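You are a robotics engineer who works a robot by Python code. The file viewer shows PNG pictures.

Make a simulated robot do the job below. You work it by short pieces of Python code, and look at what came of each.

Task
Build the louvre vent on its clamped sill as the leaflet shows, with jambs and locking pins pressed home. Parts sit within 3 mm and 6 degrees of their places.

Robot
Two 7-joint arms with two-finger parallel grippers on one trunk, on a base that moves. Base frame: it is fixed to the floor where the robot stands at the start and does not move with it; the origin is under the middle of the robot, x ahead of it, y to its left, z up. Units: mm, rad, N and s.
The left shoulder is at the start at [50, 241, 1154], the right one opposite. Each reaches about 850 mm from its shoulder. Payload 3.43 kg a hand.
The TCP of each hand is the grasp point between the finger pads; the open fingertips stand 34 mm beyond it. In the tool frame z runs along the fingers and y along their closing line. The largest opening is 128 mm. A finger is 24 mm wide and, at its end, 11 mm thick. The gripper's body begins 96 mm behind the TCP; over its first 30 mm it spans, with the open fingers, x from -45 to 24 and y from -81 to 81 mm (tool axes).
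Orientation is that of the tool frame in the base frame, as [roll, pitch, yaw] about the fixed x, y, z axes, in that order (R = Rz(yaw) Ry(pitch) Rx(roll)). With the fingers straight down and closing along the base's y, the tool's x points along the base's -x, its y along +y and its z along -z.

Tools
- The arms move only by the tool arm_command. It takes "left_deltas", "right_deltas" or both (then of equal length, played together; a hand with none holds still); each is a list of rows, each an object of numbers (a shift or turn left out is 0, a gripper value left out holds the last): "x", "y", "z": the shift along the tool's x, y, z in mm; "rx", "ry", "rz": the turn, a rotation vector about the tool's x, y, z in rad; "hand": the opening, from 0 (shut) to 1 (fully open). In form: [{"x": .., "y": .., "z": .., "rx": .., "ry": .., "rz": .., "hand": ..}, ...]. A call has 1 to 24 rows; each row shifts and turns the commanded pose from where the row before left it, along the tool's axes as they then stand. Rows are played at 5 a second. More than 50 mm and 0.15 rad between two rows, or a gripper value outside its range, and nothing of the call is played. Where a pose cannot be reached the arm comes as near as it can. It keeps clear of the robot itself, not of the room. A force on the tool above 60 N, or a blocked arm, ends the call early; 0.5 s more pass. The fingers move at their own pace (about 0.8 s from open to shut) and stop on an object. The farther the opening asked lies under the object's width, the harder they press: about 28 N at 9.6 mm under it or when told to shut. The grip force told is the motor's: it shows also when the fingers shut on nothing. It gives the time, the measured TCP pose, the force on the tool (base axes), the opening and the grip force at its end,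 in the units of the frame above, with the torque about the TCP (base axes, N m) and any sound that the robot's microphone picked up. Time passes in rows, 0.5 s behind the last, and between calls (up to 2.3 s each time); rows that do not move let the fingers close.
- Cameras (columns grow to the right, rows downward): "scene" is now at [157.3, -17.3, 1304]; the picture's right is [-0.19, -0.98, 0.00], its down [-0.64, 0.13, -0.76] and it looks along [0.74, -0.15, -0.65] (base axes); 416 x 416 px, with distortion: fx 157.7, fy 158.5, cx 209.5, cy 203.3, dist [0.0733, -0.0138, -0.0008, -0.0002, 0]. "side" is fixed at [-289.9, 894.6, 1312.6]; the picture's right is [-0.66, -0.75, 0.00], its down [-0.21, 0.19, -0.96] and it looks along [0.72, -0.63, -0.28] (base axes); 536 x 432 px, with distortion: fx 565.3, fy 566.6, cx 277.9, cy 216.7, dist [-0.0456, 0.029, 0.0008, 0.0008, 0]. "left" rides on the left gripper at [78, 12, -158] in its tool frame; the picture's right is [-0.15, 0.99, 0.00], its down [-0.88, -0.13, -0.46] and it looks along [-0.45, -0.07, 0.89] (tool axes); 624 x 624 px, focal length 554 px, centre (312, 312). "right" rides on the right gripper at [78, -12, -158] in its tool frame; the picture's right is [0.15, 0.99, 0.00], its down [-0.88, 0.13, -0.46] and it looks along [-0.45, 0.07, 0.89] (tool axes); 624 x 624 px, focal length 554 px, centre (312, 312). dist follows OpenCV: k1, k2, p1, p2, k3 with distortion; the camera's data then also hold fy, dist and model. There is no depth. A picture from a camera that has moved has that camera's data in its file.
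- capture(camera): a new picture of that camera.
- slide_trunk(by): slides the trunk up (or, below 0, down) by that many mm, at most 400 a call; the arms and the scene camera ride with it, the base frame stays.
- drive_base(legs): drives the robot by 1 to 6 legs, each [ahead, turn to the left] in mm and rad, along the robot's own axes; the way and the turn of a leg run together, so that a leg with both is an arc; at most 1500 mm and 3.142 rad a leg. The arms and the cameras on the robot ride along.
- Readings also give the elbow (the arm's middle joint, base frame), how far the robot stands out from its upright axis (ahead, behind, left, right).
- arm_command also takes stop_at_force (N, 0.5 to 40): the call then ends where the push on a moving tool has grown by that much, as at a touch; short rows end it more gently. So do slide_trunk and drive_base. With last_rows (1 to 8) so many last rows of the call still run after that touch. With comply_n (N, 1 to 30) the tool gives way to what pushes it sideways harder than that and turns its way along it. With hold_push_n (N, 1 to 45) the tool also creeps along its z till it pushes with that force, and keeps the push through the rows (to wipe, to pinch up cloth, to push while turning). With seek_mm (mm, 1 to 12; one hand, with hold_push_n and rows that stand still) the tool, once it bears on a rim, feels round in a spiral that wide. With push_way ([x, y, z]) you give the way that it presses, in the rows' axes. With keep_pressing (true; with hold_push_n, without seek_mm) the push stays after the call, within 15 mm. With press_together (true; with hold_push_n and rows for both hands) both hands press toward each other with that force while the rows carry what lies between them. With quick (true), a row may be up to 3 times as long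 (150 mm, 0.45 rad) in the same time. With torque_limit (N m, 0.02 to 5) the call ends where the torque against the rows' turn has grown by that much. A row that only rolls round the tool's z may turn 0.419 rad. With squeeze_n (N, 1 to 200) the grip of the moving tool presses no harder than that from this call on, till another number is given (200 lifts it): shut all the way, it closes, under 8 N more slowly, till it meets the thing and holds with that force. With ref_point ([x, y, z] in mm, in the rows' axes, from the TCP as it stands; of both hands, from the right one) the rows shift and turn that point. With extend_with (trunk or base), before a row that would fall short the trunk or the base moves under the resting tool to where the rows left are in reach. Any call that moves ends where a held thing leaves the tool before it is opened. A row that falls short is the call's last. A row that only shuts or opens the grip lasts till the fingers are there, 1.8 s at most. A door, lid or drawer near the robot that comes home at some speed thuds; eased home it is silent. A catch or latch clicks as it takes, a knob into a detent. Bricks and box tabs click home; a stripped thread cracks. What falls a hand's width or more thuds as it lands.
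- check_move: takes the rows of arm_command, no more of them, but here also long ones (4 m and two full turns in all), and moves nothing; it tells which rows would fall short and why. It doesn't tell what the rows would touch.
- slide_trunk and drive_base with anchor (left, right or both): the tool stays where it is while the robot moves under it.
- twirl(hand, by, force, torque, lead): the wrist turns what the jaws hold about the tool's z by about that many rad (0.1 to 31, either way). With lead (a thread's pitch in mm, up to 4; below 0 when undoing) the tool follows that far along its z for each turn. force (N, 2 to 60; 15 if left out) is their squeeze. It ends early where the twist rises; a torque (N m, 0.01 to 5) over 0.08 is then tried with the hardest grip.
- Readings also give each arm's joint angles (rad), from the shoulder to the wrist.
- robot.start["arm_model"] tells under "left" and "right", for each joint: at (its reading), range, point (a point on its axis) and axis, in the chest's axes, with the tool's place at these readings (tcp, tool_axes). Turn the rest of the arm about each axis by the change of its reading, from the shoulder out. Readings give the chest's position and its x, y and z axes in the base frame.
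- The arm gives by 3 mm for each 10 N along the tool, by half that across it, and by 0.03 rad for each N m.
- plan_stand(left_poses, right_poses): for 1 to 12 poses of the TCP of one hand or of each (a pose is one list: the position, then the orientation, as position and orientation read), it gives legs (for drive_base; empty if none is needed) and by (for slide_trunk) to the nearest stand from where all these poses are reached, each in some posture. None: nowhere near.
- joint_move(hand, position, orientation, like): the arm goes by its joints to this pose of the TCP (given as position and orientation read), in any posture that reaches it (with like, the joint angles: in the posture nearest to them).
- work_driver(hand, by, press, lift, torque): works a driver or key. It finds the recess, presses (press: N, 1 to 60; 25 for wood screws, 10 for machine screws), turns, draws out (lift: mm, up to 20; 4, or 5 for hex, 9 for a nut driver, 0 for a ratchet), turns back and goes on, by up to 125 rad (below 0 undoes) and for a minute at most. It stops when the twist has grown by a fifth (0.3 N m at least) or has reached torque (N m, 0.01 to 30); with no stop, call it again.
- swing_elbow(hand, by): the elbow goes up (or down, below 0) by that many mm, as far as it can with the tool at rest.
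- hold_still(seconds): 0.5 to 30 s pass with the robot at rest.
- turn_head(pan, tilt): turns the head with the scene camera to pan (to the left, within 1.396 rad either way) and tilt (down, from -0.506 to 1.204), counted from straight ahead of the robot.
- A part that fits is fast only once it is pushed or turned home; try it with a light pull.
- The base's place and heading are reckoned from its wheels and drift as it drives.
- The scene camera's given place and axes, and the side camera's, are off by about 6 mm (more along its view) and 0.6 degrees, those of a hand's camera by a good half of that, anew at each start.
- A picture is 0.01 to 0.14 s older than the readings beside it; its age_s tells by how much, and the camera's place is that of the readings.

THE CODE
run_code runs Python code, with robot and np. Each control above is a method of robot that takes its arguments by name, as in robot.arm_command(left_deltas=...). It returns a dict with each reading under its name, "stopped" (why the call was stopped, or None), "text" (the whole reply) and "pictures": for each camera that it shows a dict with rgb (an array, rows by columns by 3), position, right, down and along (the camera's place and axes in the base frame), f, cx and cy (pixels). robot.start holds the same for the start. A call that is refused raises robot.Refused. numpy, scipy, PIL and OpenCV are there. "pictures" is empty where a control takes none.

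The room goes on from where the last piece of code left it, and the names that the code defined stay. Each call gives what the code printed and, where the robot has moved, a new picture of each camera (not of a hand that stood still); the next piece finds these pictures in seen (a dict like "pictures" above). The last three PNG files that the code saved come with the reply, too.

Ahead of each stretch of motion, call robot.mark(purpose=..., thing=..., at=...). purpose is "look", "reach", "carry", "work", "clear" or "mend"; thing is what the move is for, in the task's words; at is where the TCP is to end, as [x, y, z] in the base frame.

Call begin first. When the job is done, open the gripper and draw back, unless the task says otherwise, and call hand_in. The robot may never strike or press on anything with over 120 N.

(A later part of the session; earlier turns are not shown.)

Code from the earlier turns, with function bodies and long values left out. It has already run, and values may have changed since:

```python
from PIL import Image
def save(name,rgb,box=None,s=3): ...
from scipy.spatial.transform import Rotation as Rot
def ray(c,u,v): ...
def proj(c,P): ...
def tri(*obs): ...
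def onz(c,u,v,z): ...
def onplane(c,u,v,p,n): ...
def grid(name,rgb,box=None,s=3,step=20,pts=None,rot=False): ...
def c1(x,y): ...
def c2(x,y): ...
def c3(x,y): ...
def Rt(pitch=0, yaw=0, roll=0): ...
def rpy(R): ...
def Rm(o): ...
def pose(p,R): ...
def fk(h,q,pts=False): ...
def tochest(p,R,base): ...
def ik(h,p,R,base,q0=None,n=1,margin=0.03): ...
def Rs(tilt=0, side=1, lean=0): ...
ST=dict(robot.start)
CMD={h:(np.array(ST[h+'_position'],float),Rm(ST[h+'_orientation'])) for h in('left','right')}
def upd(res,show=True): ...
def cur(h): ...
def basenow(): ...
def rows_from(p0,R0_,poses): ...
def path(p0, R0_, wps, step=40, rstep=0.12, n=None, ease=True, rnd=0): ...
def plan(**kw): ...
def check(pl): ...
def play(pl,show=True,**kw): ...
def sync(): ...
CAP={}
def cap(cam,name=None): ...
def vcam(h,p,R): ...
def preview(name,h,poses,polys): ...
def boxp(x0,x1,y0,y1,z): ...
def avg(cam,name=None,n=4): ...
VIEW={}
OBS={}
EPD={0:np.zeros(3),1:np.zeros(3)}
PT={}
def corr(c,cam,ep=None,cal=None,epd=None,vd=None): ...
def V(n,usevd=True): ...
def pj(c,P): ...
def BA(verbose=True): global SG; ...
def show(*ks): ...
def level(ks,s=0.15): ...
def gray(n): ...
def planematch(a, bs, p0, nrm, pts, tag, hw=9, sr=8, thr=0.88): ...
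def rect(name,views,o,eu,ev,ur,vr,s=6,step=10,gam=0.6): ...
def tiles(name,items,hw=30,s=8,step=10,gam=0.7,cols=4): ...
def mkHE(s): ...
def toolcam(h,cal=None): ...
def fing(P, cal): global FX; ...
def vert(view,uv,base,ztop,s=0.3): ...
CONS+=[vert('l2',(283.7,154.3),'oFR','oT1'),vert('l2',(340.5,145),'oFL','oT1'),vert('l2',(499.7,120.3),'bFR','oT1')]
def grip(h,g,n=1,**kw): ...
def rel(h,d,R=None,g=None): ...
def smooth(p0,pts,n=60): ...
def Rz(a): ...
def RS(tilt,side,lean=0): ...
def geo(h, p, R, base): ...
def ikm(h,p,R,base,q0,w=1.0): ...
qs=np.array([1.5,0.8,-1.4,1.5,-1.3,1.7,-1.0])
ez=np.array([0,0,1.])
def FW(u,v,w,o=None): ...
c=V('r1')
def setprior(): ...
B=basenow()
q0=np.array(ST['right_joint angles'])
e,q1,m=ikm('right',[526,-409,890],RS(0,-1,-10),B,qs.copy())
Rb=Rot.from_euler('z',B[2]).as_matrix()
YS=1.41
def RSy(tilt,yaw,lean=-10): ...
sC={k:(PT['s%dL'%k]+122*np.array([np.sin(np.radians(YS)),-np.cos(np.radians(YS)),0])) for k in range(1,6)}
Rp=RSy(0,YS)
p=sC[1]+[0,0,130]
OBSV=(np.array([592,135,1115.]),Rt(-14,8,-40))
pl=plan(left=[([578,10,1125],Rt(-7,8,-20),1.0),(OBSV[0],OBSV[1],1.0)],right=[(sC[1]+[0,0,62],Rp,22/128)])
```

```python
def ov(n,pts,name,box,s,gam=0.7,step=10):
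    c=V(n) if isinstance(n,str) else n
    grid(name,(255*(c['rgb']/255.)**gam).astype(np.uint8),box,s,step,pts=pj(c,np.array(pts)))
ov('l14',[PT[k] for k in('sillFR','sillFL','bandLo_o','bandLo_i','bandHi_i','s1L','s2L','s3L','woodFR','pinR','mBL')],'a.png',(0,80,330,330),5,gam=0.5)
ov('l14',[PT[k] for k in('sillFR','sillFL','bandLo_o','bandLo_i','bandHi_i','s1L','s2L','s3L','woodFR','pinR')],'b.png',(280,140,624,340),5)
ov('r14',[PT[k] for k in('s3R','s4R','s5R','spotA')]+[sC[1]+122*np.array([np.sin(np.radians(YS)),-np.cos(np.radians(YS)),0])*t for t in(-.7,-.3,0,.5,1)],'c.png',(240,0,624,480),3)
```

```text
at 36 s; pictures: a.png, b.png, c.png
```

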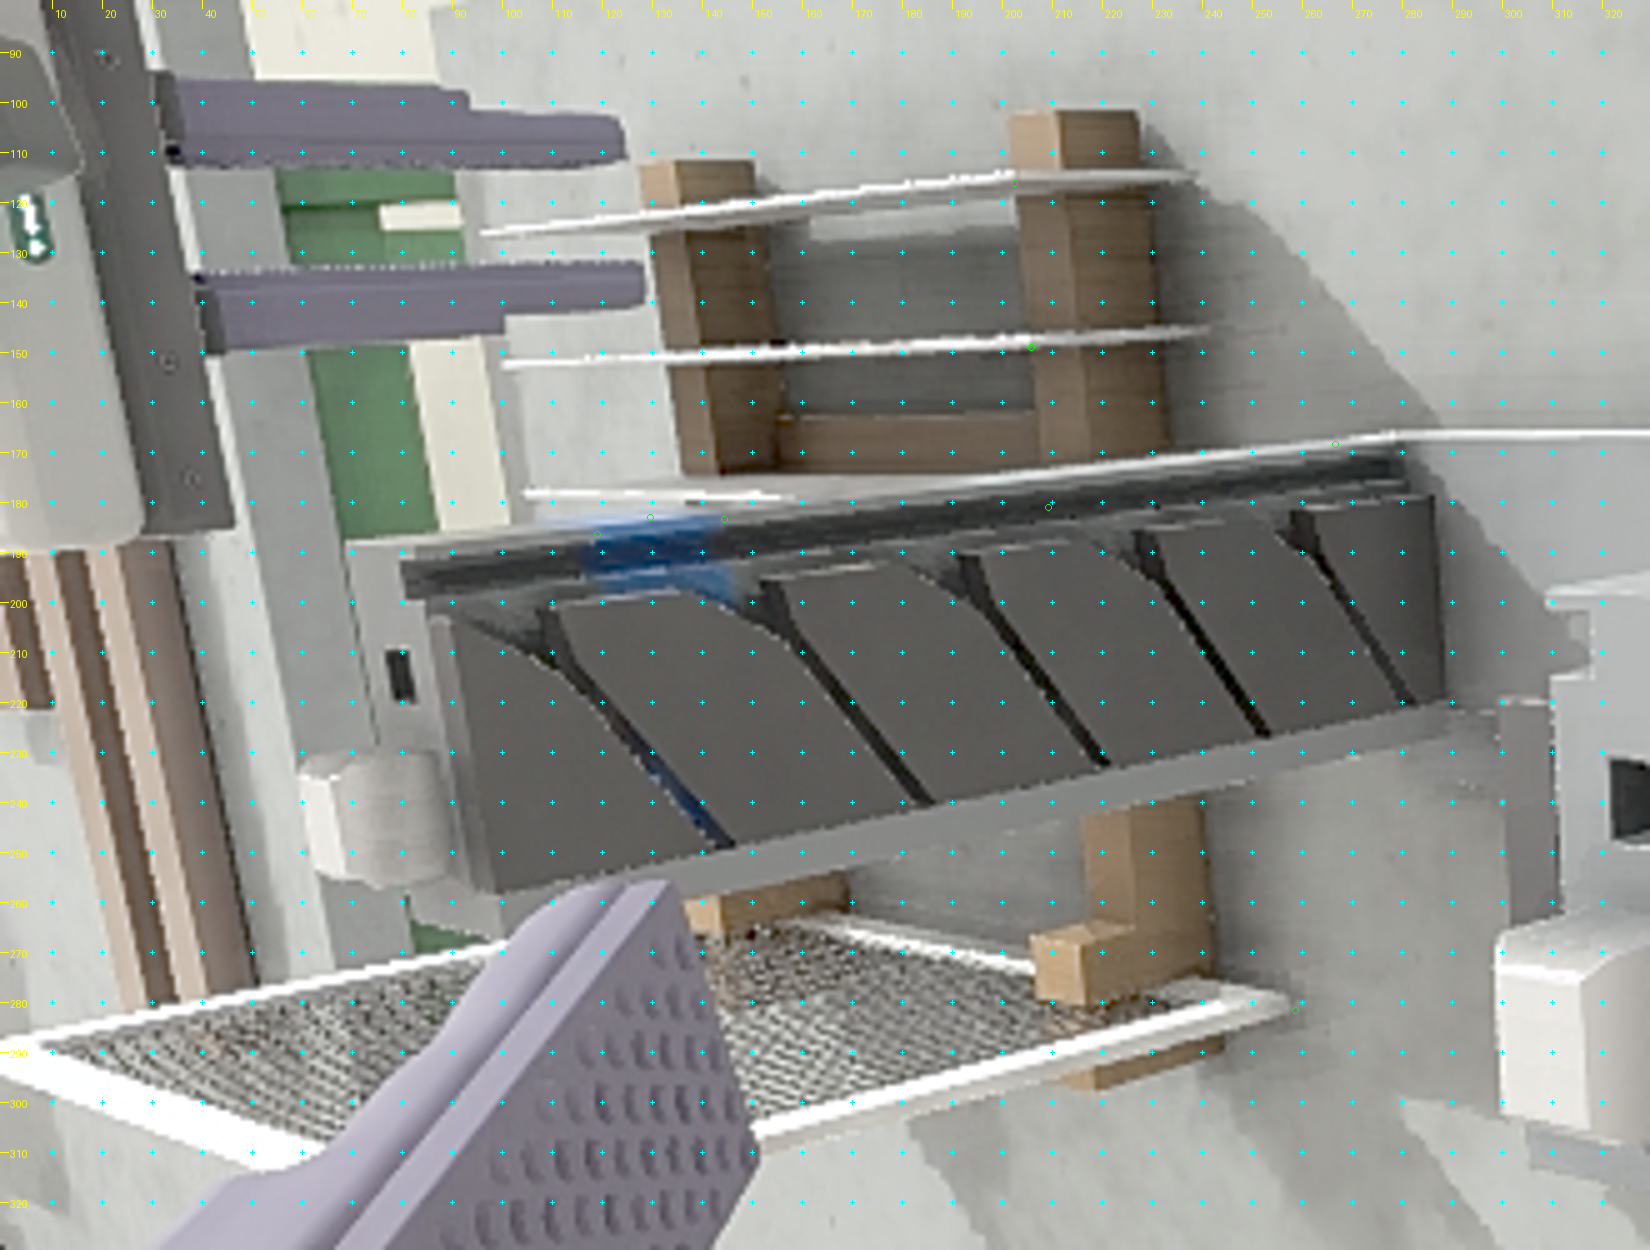

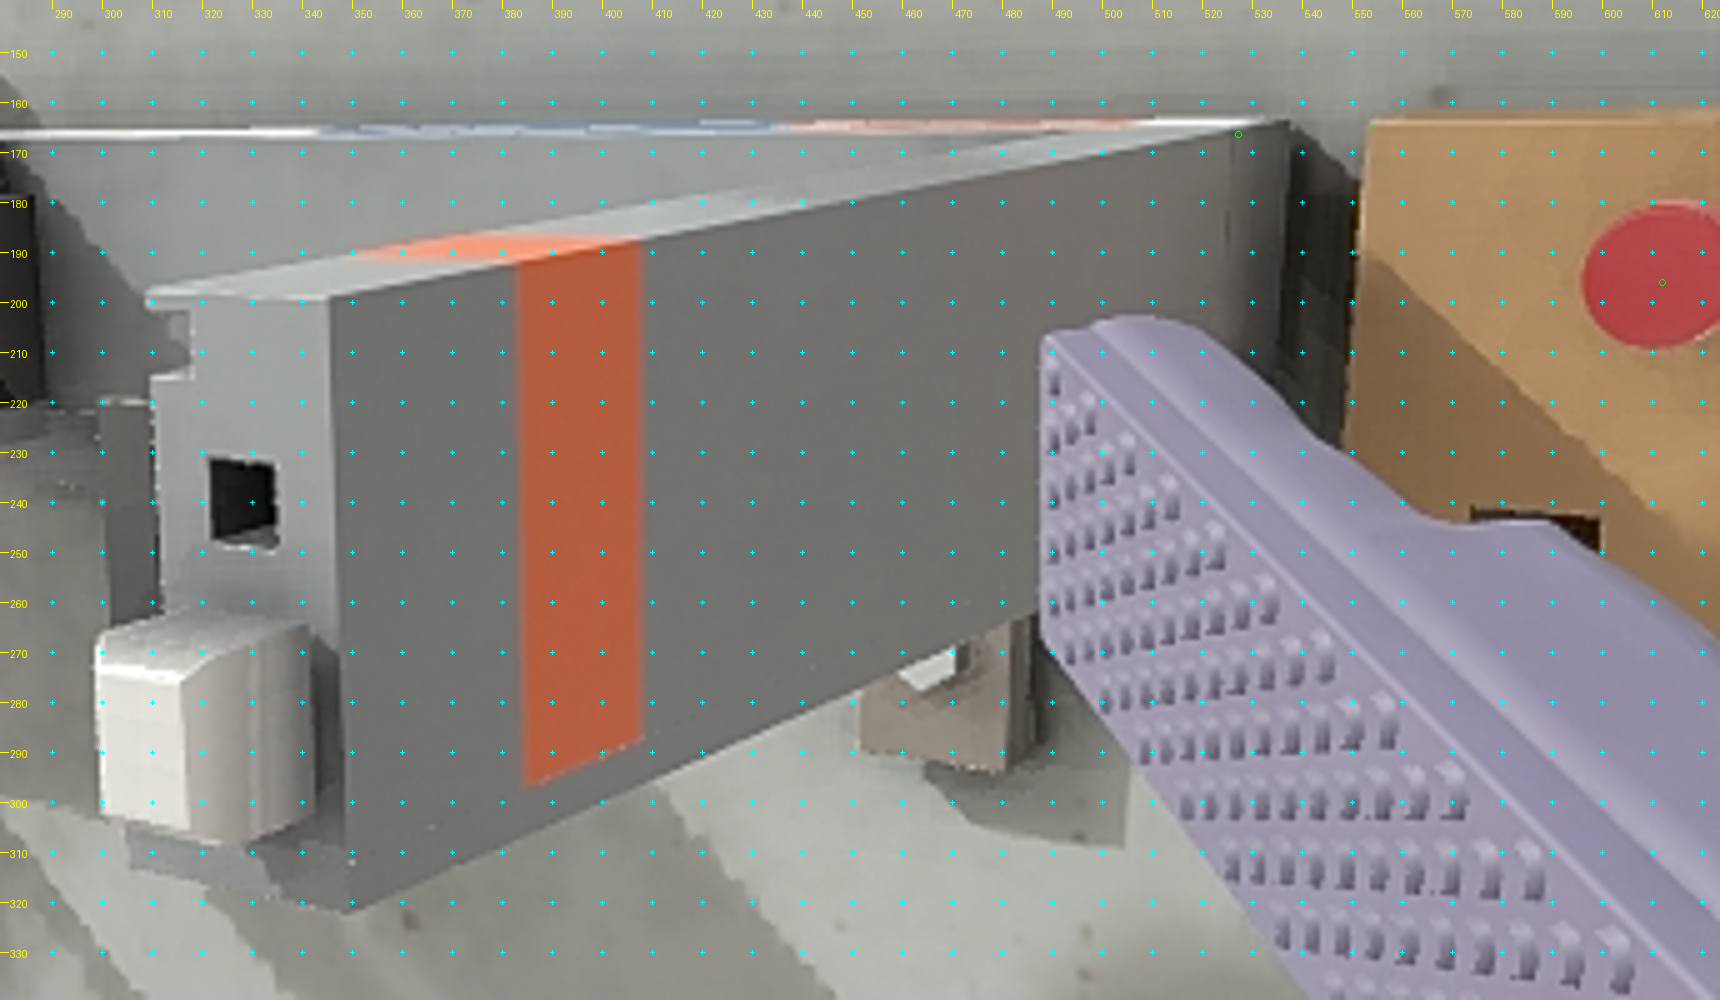

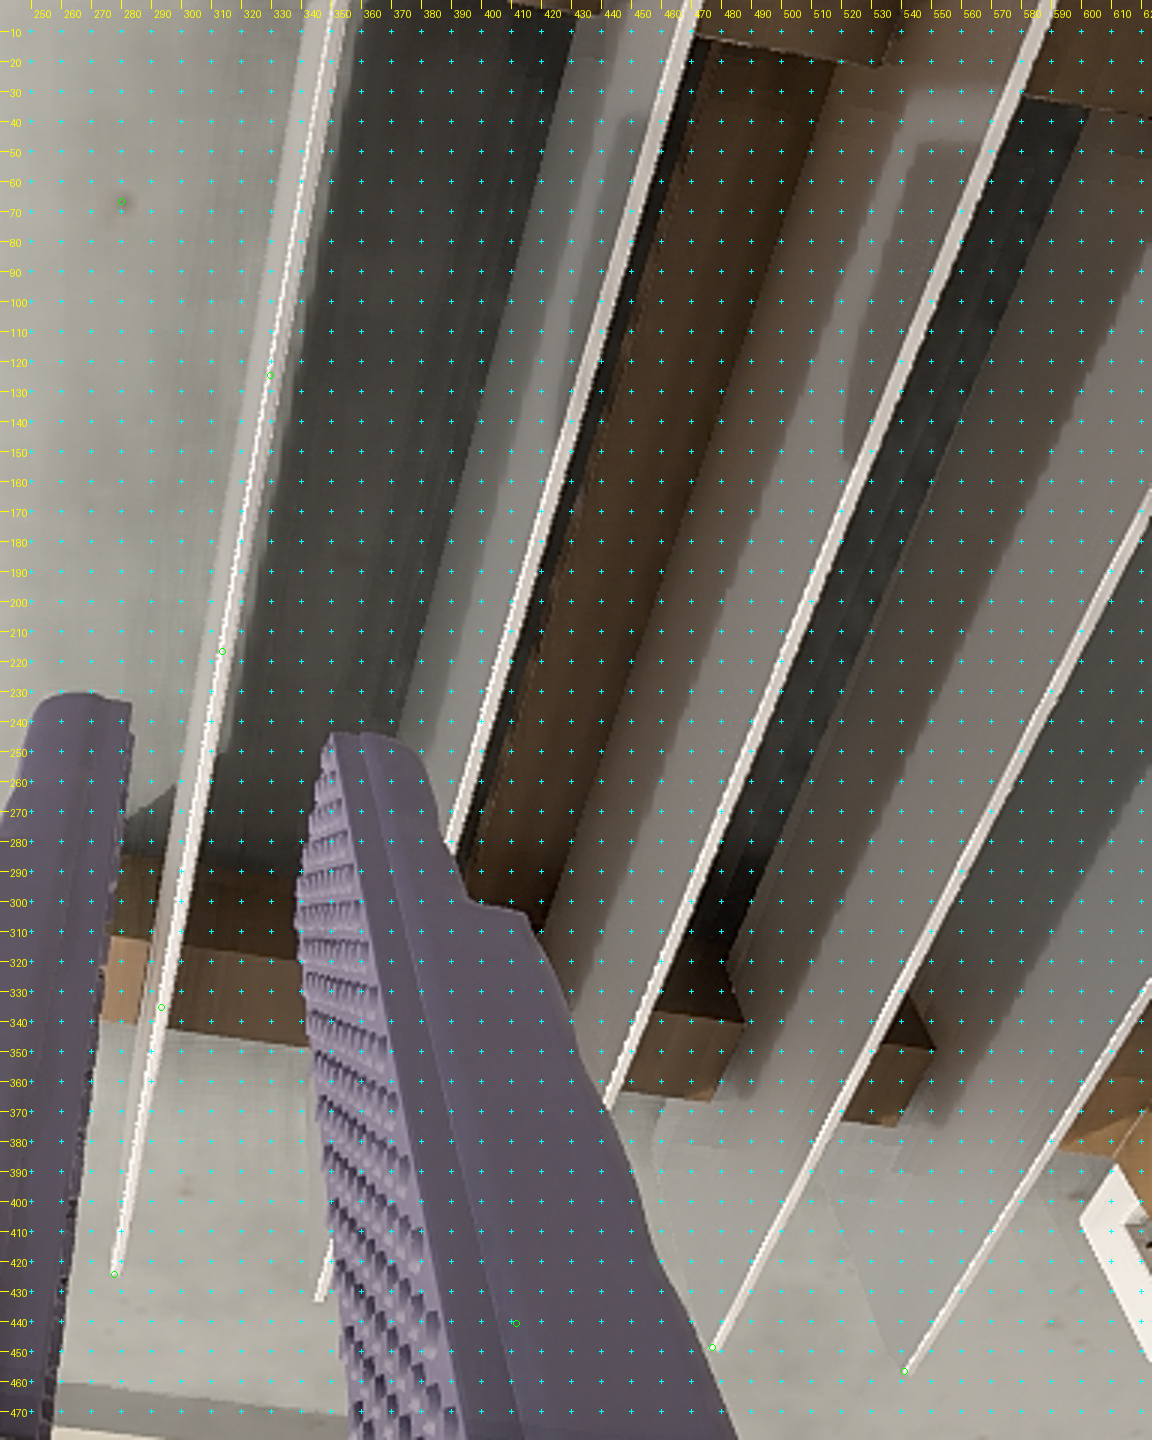

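```python
OBS['r14']=dict(s1R=(278,425),s2R=(346,433),s4R=(477,449.3),s5R=(541.3,457),spotA=(280.3,67.5))
OBS['r1'].update(s1R=(111.5,324),s2R=(123.7,356.3))
OBS['l14']=dict(s1R=(95.7,126.2),s2R=(100,152.4),s3R=(104.3,178),s1L=(202.3,114.3),woodFR=(553.3,164),pinR=(611,194.7),sillFL=(525,164.5),bandHi_i=(117.5,186),bandLo_i=(142.5,182.7),mBL=(258.3,279.3),
  bHole=(79.5,214.7),bTFo=(68.7,188),bTFi=(80,188.5))
OBS['l13'].update(bHole=(118.3,287.7),bTFo=(83.5,244.7),bTFi=(137.5,244.3));OBS['l13']['sillFL']=(544,142.7)
CONS.append(level(['s1L','s1R','s2R'],0.2));CONS.append(level(['bHole','bTFo','bTFi','oT1'],0.3))
BA();show('sillFL','sillFR','LFL','RFR','s1L','s1R','s2L','s2R','s3L','s3R','s4L','s4R','s5L','s5R','mBL','bandLo_o','bandLo_i','bHole','bTFo','bTFi','spotA')
c=V('l14');zT=PT['bTFo'][2];print('orange top',[onz(c,*uv,zT) for uv in[(308.5,198),(345.3,199),(348.7,322),(328.3,240.3)]])
SL=np.mean([PT[k] for k in('LFL','LFR','LBL','LBR')],0);SR=np.mean([PT[k] for k in('RFL','RFR','RBL','RBR')],0)
YAW=np.degrees(np.arctan2(SR[0]-SL[0],SL[1]-SR[1]));ex=Rz(YAW)@[1,0,0];ey=Rz(YAW)@[0,1,0];print(YAW,SL,SR,np.linalg.norm(SL-SR))
FO_=(SL+SR)/2-34*ex;print(FO_)
def toF(p): d=np.array(p)-FO_;return np.array([d@ex,d@ey,d[2]]).round(1)
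for k in('sillFL','sillFR','bandLo_o','bandLo_i','bTFo','bTFi','bHole'): print(k,toF(PT[k]))
rect('a.png',[V('l14')],FW(0,-117.5,0),ex,ez,(-10,80),(-5,245),s=6,gam=0.5)
rect('b.png',[V('l13')],FW(0,117.5,0),ex,ez,(-10,80),(-5,245),s=6,gam=0.5)
Image.fromarray(np.hstack([np.array(Image.open('a.png')),np.array(Image.open('b.png'))])).save('a.png');import os;os.remove('b.png')
```

```text
s_right rms 0.29 [] vd [-0.2 -0.2  0.7  0.3 -0.8 -0.2]
s_left rms 0.40 [] vd [ 0.2  0.2 -0.   0.6 -0.4  1. ]
l1 rms 0.32 [('sillFL', [-0.6, -1.1]), ('sillFR', [-0.1, -1.2])] vd [-0.1 -0.1 -1.  -0.2  0.9  2.4]
r1 rms 0.27 [('sillFR', [-0.1, 1.1])] vd [ 0.2  0.  -0.4  0.6  0.3 -0.8]
l2 rms 0.21 [] vd [-0.3 -0.4  0.5 -0.4 -1.3 -0.4]
leaf rms 0.18 [] vd [ 0.1  0.5  0.6  1.4  0.9 -3.1]
l3 rms 0.25 [] vd [-0.2 -0.2  0.3 -1.1  0.6 -0.6]
l5 rms 0.45 [] vd [ 0.3  0.3 -0.3  1.4 -1.   1.5]
r13 rms 0.23 [] vd [-0.3  0.3 -0.   0.4  1.1  1.1]
l13 rms 0.28 [] vd [-0.2 -0.3  0.1  1.3  1.5  1.5]
r14 rms 0.05 [] vd [-0.2  0.1 -0.1  0.4  0.5 -0.1]
l14 rms 0.50 [('bTFi', [1.5, 0.3])] vd [ 0.2  0.3 -0.7 -0.6 -0.7  0.9]
left [-1.3  1.7 -0.8 -1.4  5.5 -3.6] +- [0.3 0.4 0.6 1.3 1.2 0.9]
right [-1.4 -0.3  6.6  6.4  7.2 -3.5] +- [0.4 0.5 0.7 1.5 1.5 1. ]
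epoch 0 [-1.6 -2.8  9.7]
epoch 1 [0.3 0.1 0.1]
sillFL [574.3  73.9 785.5] [0.4 0.3 0.8]
sillFR [ 581.4 -225.7  785.6] [0.5 0.4 0.8]
LFL [588.2  70.6 785.7] [0.4 0.3 0.8]
RFR [ 595.7 -222.1  785.6] [0.5 0.5 0.8]
s1L [ 522.4 -286.2  822.7] [0.4 0.4 0.8]
s1R [ 528.3 -530.7  822.5] [0.5 0.8 0.9]
s2L [ 558.4 -285.3  822.8] [0.5 0.4 0.9]
s2R [ 564.6 -529.6  822.5] [0.5 0.8 0.9]
s3L [ 594.5 -284.3  822.7] [0.5 0.4 0.9]
s3R [ 600.4 -528.3  822.6] [0.6 0.8 0.9]
s4L [ 630.7 -283.5  822.7] [0.6 0.5 0.9]
s4R [ 636.4 -527.7  822.7] [0.7 0.8 0.9]
s5L [ 666.5 -282.7  822.8] [0.6 0.5 0.9]
s5R [ 672.5 -526.7  822.7] [0.7 0.8 0.9]
mBL [ 727.2 -273.   766. ] [0.7 0.6 1.1]
bandLo_o [ 582.  -226.2  961.7] [0.4 0.4 0.8]
bandLo_i [ 581.5 -201.6  961.7] [0.4 0.4 0.7]
bHole [ 604.2 -214.4 1018.5] [0.4 0.4 0.7]
bTFo [ 582.7 -227.3 1018.3] [0.4 0.4 0.7]
bTFi [ 581.8 -202.2 1019.2] [0.4 0.4 0.8]
spotA [ 502.  -370.4  761. ] [0.5 0.5 0.9]
orange top [array([ 575.8,   48.3, 1018.3]), array([ 575. ,   73.3, 1018.3]), array([ 640.7,   74.5, 1018.3]), array([ 597.3,   61.5, 1018.3])]
1.4768839473576159 [608.74844149  62.32623176 785.64496503] [ 615.84539959 -212.93959755  785.64345941] 275.3573017047845
[578.30821518 -76.18298643 785.64421222]
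sillFL [-2.000e-01  1.501e+02 -1.000e-01]
sillFR [-8.000e-01 -1.496e+02 -1.000e-01]
bandLo_o [  -0.2 -150.1  176. ]
bandLo_i [  -0.  -125.4  176.1]
bTFo [   0.5 -151.1  232.6]
bTFi [   0.3 -126.1  233.5]
bHole [  22.4 -138.8  232.9]
at 36 s; pictures: a.png
```

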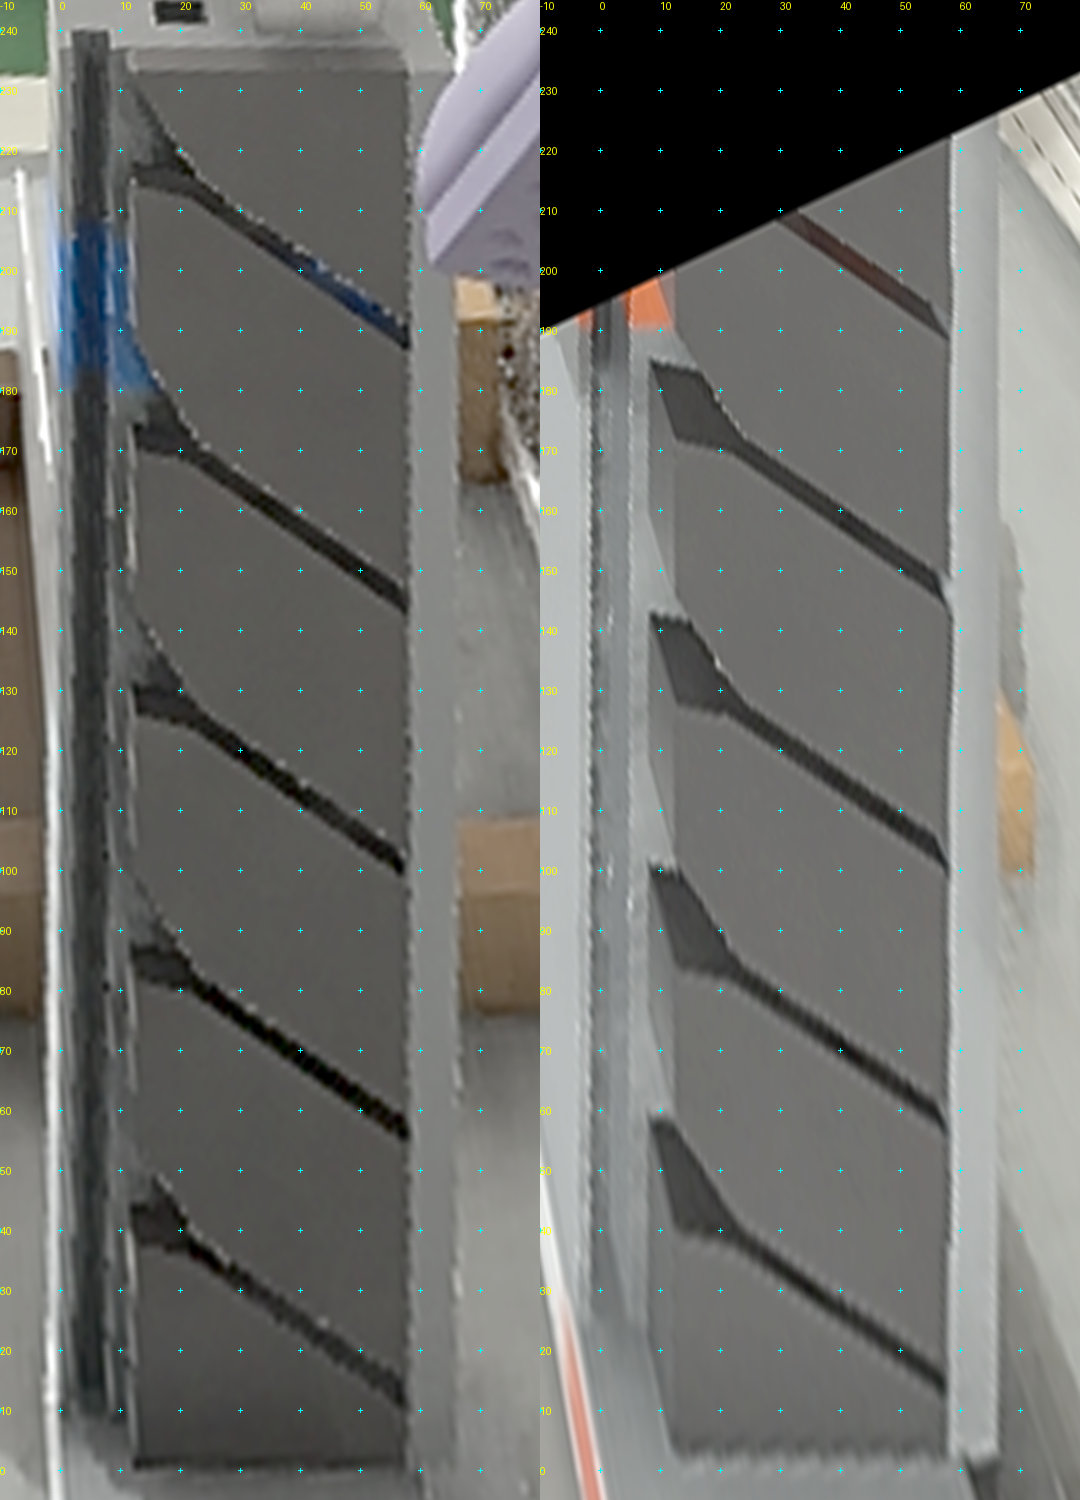

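```python
def boxpts(lo,hi,d=6):
    g=[np.linspace(a,b,max(2,int(np.ceil((b-a)/d))+1)) for a,b in zip(lo,hi)]
    P=np.stack(np.meshgrid(*g,indexing='ij'),-1).reshape(-1,3)
    return P[np.any((P==np.array(lo,float))|(P==np.array(hi,float)),1)]
def handpts(h,w,hw=66):
    s=1 if h=='left' else -1
    L_=[boxpts((-45,-max(hw,w/2+17),-126),(24,max(hw,w/2+17),-96)),boxpts((-45,-hw,-165),(40,hw,-126)),boxpts((-48,-48,-290),(48,48,-165),10),boxpts((50,12*s-28,-195),(108,12*s+28,-140))]
    for sg in(1,-1):
        a,b=sorted((sg*w/2,sg*(w/2+11)));L_.append(boxpts((-12,a,0),(12,b,34)))
        a,b=sorted((sg*w/2,sg*(w/2+18)));L_.append(boxpts((-13,a,-96),(13,b,0)))
    return np.vstack(L_)
OB={}
def setobs():
    Rf=np.stack([ex,ey,ez],1)
    OB['table']=(np.zeros(3),np.eye(3),(440,-650,700),(1100,520,761))
    OB['sill']=(FO_,Rf,(0,-150,-25),(60,150,0))
    OB['orange']=(FO_,Rf,(0,125.4,0),(66,150,252));OB['blue']=(FO_,Rf,(0,-150,0),(66,-125.4,252))
    OB['mesh']=(PT['mBL'],Rz(YS),(0,-262,0),(5,0,234))
    OB['wood']=(PT['woodFR'],Rf,(0,0,-25),(115,150,26))
    OB['combL']=(PT['s1L'],Rz(YS),(-18,-45,-62),(225,-20,-28));OB['combR']=(PT['s1L'],Rz(YS),(-18,-225,-62),(225,-198,-28))
setobs()
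def dist(P,ob):
    o,R,lo,hi=ob;Q=(P-o)@R;d=np.maximum(np.array(lo)-Q,Q-np.array(hi));out=np.linalg.norm(np.maximum(d,0),axis=1)+np.minimum(d.max(1),0);return out.min()
def clear(h,ps,w,held=None,skip=(),extra={}):
    H=handpts(h,w);res={};p0,R0_=CMD[h];full=[]
    for p,R,_ in ps:
        full+=path(p0,R0_,[(p,R,None)],n=3,ease=False);p0,R0_=p,R
    for k,ob in {**OB,**extra}.items():
        if k in skip: continue
        a=[dist(H@R.T+p,ob) for p,R,_ in full];b=[dist(held@R.T+p,ob) for p,R,_ in full] if held is not None else [999]
        if min(a)<40 or min(b)<40: res[k]=('hand %.0f@%d'%(min(a),np.argmin(a)//3),'held %.0f@%d'%(min(b),np.argmin(b)//3))
    print(res)
YS=1.41;eyS=Rz(YS)@[0,1,0]
sC={k:(PT['s%dL'%k]+PT['s%dR'%k])/2 for k in range(1,6)};print(sC)
SW=57.5;a35=np.radians(35)
def slotdir(): return np.cos(a35)*ex-np.sin(a35)*ez
def slotn(): return np.sin(a35)*ex+np.cos(a35)*ez
def inspose(k,s,up=0,lat=0,gd=4,lean=-10):
    # TCP pose with the slat's leading edge s mm short of its seat in slot k (0 = lowest)
    end=FW(57.4,lat,12.3+44*k);return end-slotdir()*(s+SW+gd)+up*slotn(),RSy(55,YAW,lean)
Rp=RSy(0,YS)
slatpts=(boxpts((-1,-125,-SW-4),(1,125,-4))@Rz(YS).T)@Rp
def carry(k,p0,lift=48):
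    pe,Re=inspose(k,80,1.0);p1=p0+[0,0,lift]
    pts=smooth(p1,[p1+[0,0,22],[min(p0[0],535)-15,p0[1]+50,max(p1[2]+25,(p1[2]+pe[2])/2+10)],[492,-230,pe[2]+22],pe-slotdir()*28,pe],n=40)
    L_=np.r_[0,np.cumsum(np.linalg.norm(np.diff(np.vstack([p1,pts]),axis=0),axis=1))][1:];f=np.clip(L_/L_[-1]/0.75,0,1);f=f*f*(3-2*f)*.4+f*.6
    wp=[(p,RSy(55*t,YS+(YAW-YS)*t),None) for p,t in zip(pts,f)]
    return [(p0+[0,0,z],Rp,None) for z in(lift*.2,lift*.55,lift)]+path(p1,Rp,wp,step=34,rstep=.11)
g1=sC[1]+[0,0,4]
ps=path(*CMD['right'],[(g1,Rp,None)])+carry(0,g1);clear('right',ps,4,slatpts)
ins=path(*inspose(0,80,1),[inspose(0,0)+(None,)]);clear('right',ps+ins,14)
check({'right':ps+ins});print(np.array([p for p,_,_ in ps]).round())
```

```text
{1: array([ 525.36688346, -408.4484975 ,  822.613661  ]), 2: array([ 561.48157536, -407.44133343,  822.65705702]), 3: array([ 597.43595761, -406.27926793,  822.69787887]), 4: array([ 633.55744398, -405.57729117,  822.73634541]), 5: array([ 669.52927247, -404.68017038,  822.73110676])}
{'table': ('hand 30@1', 'held 4@1'), 'orange': ('hand 121@17', 'held 7@17'), 'blue': ('hand 51@13', 'held 7@17'), 'combL': ('hand 67@8', 'held -12@1'), 'combR': ('hand 58@1', 'held -13@1')}
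{'table': ('hand 30@1', 'held 999@0'), 'sill': ('hand 12@21', 'held 999@0')}
every row is in reach
[[ 525. -408.  855.]
 [ 525. -408.  827.]
 [ 525. -408.  836.]
 [ 525. -408.  853.]
 [ 525. -408.  875.]
 [ 524. -402.  889.]
 [ 516. -372.  898.]
 [ 510. -344.  899.]
 [ 505. -318.  900.]
 [ 502. -293.  900.]
 [ 500. -268.  901.]
 [ 498. -242.  900.]
 [ 496. -215.  900.]
 [ 496. -183.  899.]
 [ 497. -150.  898.]
 [ 500. -117.  895.]
 [ 509.  -86.  888.]
 [ 520.  -78.  880.]]
at 36 s; pictures: scene, side
```

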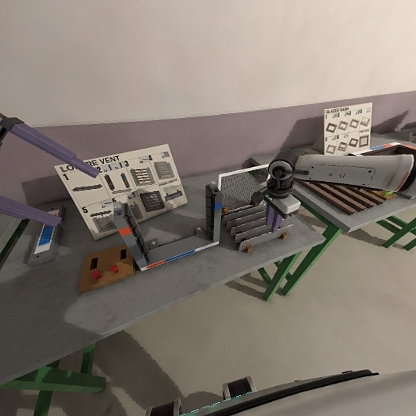

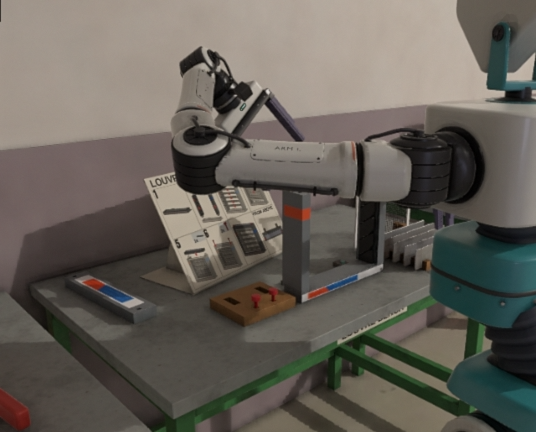

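```python
robot.mark(purpose='reach',thing='slat 1',at=g1.round().tolist())
play(plan(right=[(g1,Rp,18/128)],step=24),show=False,stop_at_force=None) if False else None
play(plan(right=[(g1,Rp,18/128)],step=24));grip('right',0)
avg('right','r15',2);avg('left','l15',2)
tiles('a.png',[(CAP['l15']['rgb'],165,125)],hw=85,s=7)
```

```text
t=37.4 stopped=None
 left p=[592.4, 136.4, 1115.2] o=[-139.1, -10.6, 178.9] F=[-0.5, -0.5, 0.2] M=[0.03, 0.01, -0.02] w=127.3 gf=0.0
 right p=[524.4, -407.5, 825.0] o=[-179.9, 10.1, 91.6] F=[0.3, -0.5, 1.2] M=[-0.02, 0.01, -0.01] w=17.8 gf=0.1
  | right joints allow a turn about the tool's z of: [4.014, -1.92]
t=37.9 stopped=None
 left p=[592.5, 136.4, 1115.1] o=[-139.1, -10.6, 178.9] F=[0.1, 0.1, -0.6] M=[0.04, -0.01, 0.02] w=127.3 gf=0.2
 right p=[524.4, -407.5, 825.0] o=[-179.9, 10.1, 91.6] F=[-0.3, 0.9, -0.4] M=[-0.02, 0.0, -0.01] w=1.0 gf=27.7
  | right joints allow a turn about the tool's z of: [4.014, -1.92]
at 38 s; pictures: scene, right, side, a.png
```

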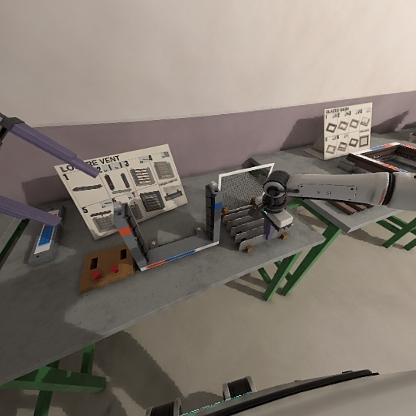

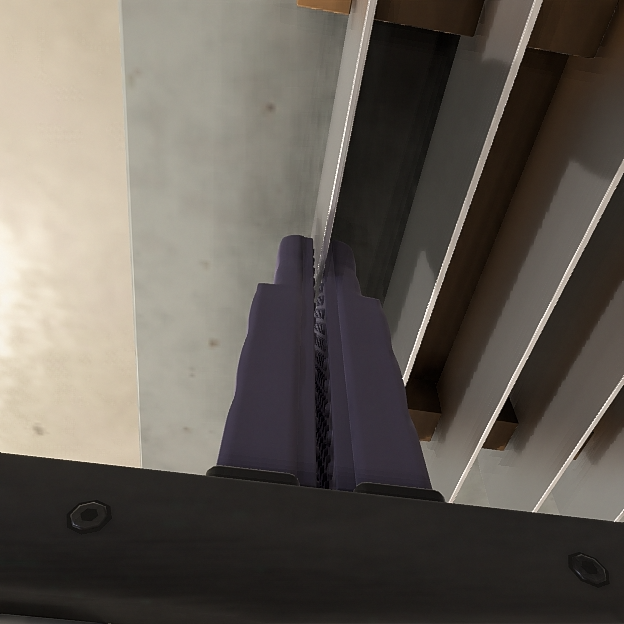

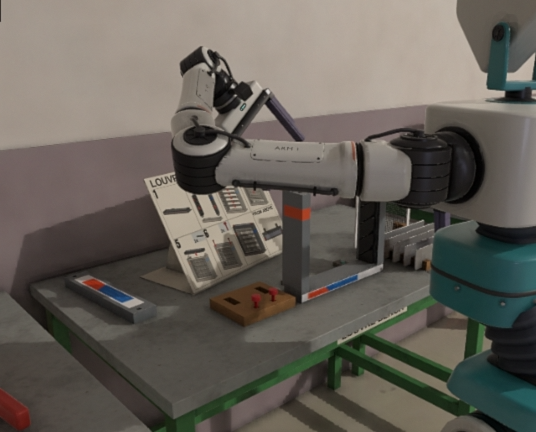

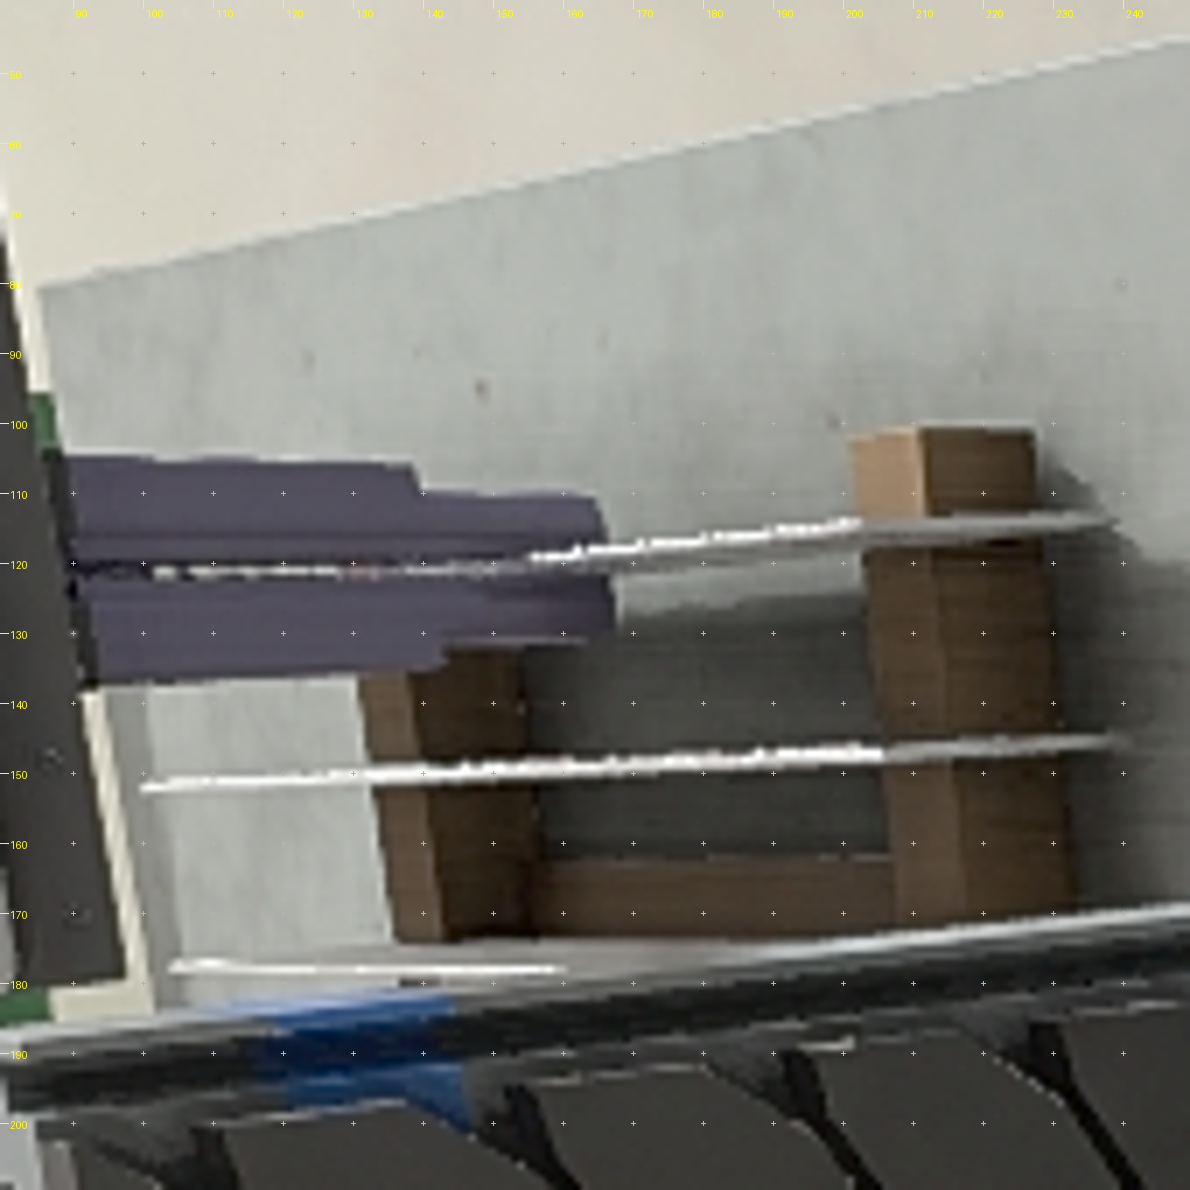

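```python
robot.mark(purpose='carry',thing='slat 1',at=inspose(0,0)[0].round().tolist())
play({'right':carry(0,g1)});print(CMD['right'][0],ST['right_joint angles'],ST['right_elbow'])
avg('left','l16',3);avg('right','r16',2);avg('side','sd16',3);avg('scene','sc16',2)
def l14cam(n): d=V('l14');d['rgb']=CAP[n]['rgb'];return d
def slatcorners(p,R):
    Q=np.array([[0,y,z] for y,z in[(122.2,-4),(125,-7),(125,-1-SW),(122.2,-4-SW),(-122.2,-4-SW),(-125,-1-SW),(-125,-7),(-122.2,-4)]])
    return ((Q@Rz(YS).T)@Rp)@R.T+p
ov(l14cam('l16'),slatcorners(*CMD['right']),'a.png',(170,50,570,250),4.5,gam=0.6)
```

```text
t=41.6 stopped=None
 left p=[592.8, 136.5, 1114.5] o=[-139.1, -10.6, 178.9] F=[-0.2, 0.0, -0.4] M=[-0.02, 0.02, -0.02] w=127.3 gf=0.1
 right p=[521.2, -78.4, 878.8] o=[124.7, 5.8, 83.1] F=[-0.3, 0.1, -0.9] M=[-0.01, 0.01, 0.01] w=0.9 gf=28.1
  | right joints allow a turn about the tool's z of: [2.618, -1.571]
[520.39102356 -77.67621893 879.92443001] [1.623, 0.021, -2.096, 2.087, -2.58, 1.702, 0.59] [409.2, -294.7, 1154.6]
at 42 s; pictures: scene, right, side, a.png
```

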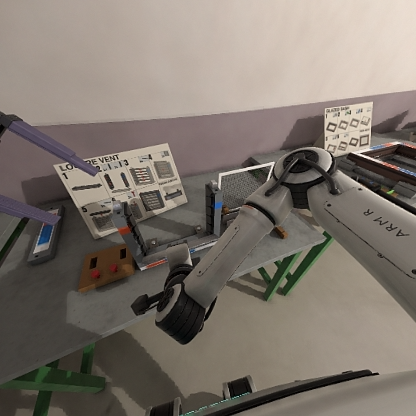

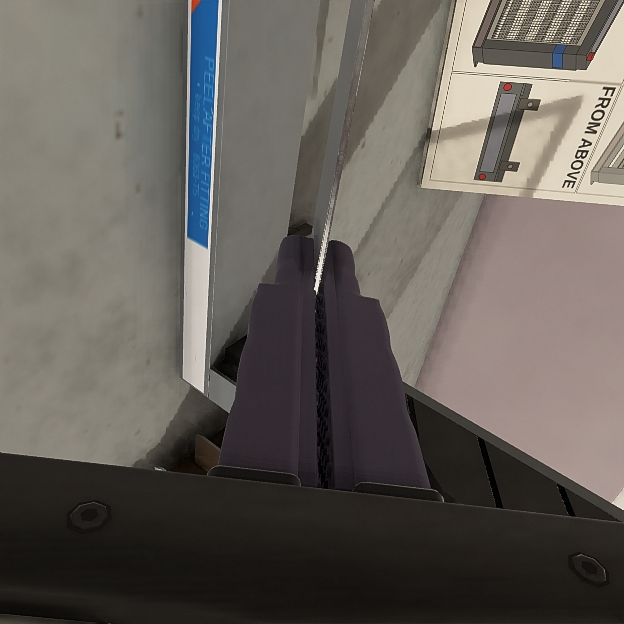

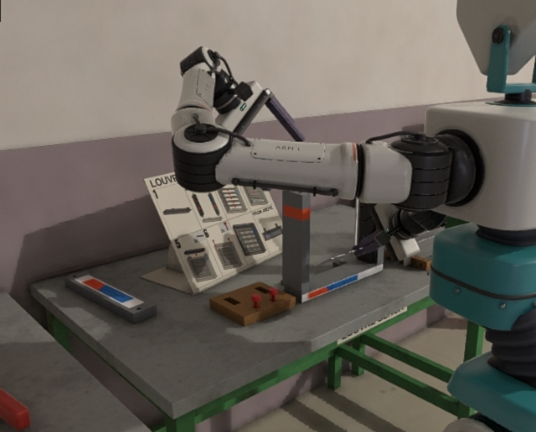

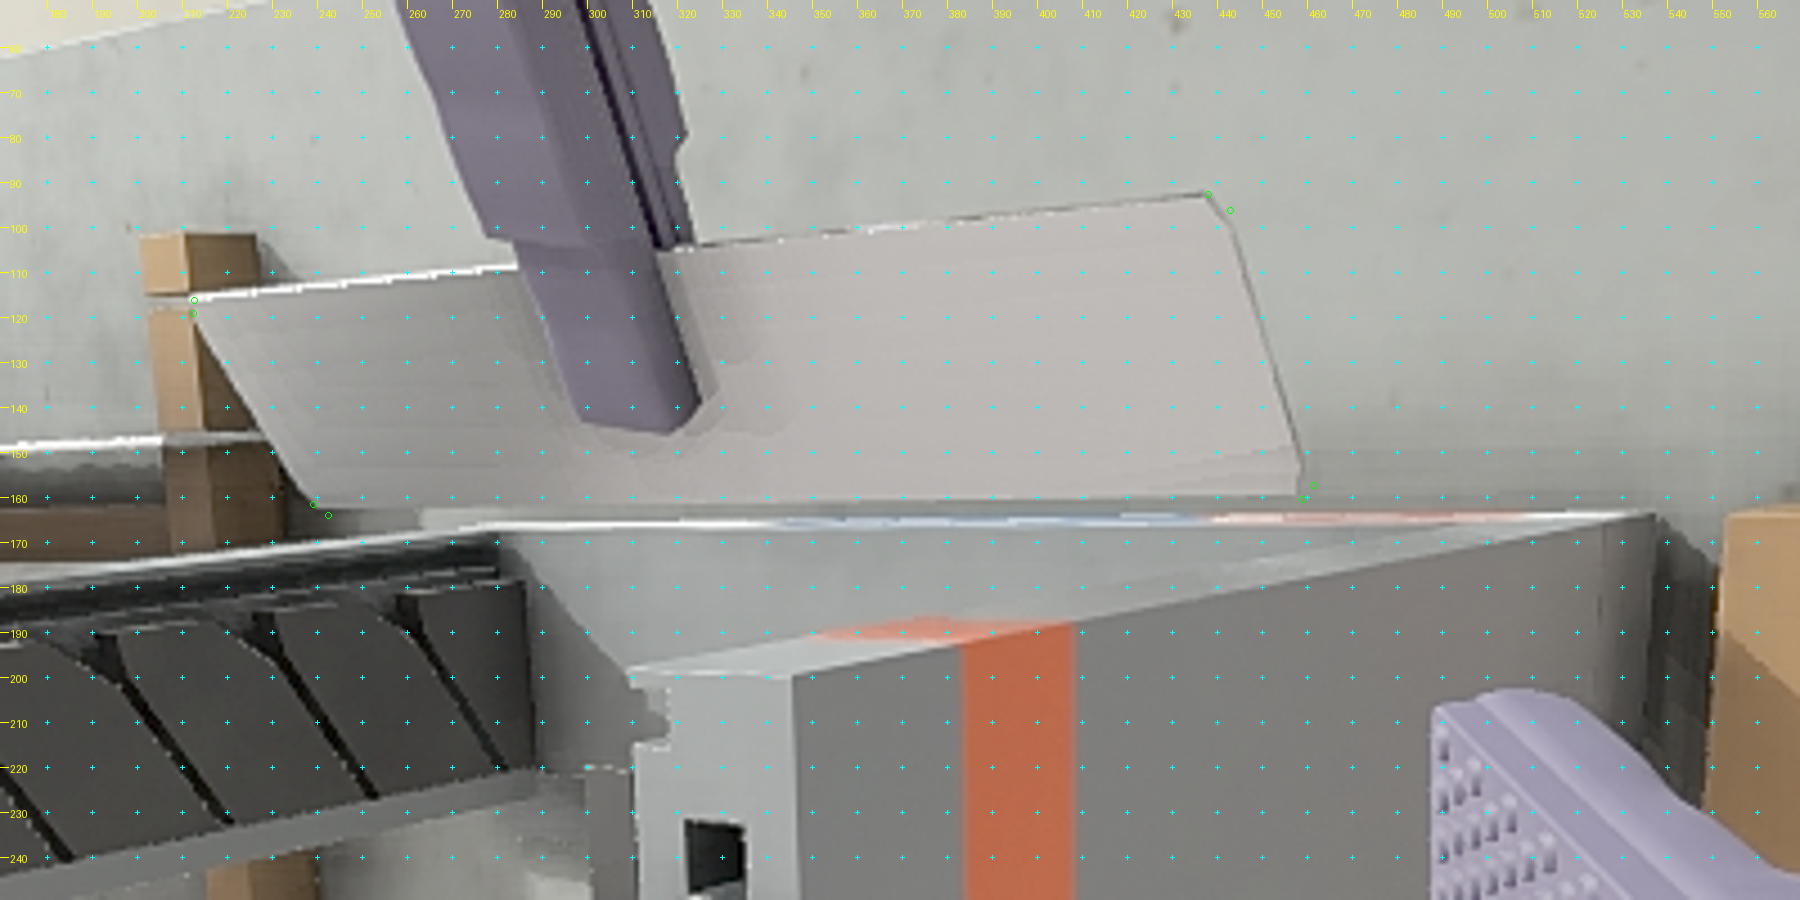

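```python
SW=57.5
robot.mark(purpose='work',thing='slat 1',at=inspose(0,0)[0].round().tolist())
def slide(k,lat=0,up=0,**kw):
    ps=path(*CMD['right'],[inspose(k,50,1+up,lat,**kw)+(None,),inspose(k,30,up,lat,**kw)+(None,),inspose(k,-3,up,lat,**kw)+(None,)],step=5,ease=False)
    res=play({'right':ps},stop_at_force=7)
    p=np.array(res['right_position']);d=inspose(k,0,**kw)[0]-p;print('short of seat %.1f, up %.1f, lat %.1f'%(d@slotdir(),-d@slotn(),-d@ey))
    return res
slide(0);avg('left','l17',3)
ov(l14cam('l17'),slatcorners(*inspose(0,0)),'a.png',(170,100,570,280),4.5,gam=0.6)
```

```text
t=45.4 stopped=None
 left p=[592.4, 136.4, 1115.2] o=[-139.1, -10.6, 178.9] F=[0.1, 0.2, -0.9] M=[0.02, 0.01, 0.01] w=127.3 gf=0.0
 right p=[587.2, -77.1, 831.2] o=[124.8, 5.8, 83.1] F=[-2.0, -0.6, -0.8] M=[0.01, 0.06, -0.05] w=0.9 gf=27.6
  | right joints allow a turn about the tool's z of: [2.618, -1.396]
short of seat -2.7, up -0.6, lat -1.1
at 45 s; pictures: scene, right, side, a.png
```

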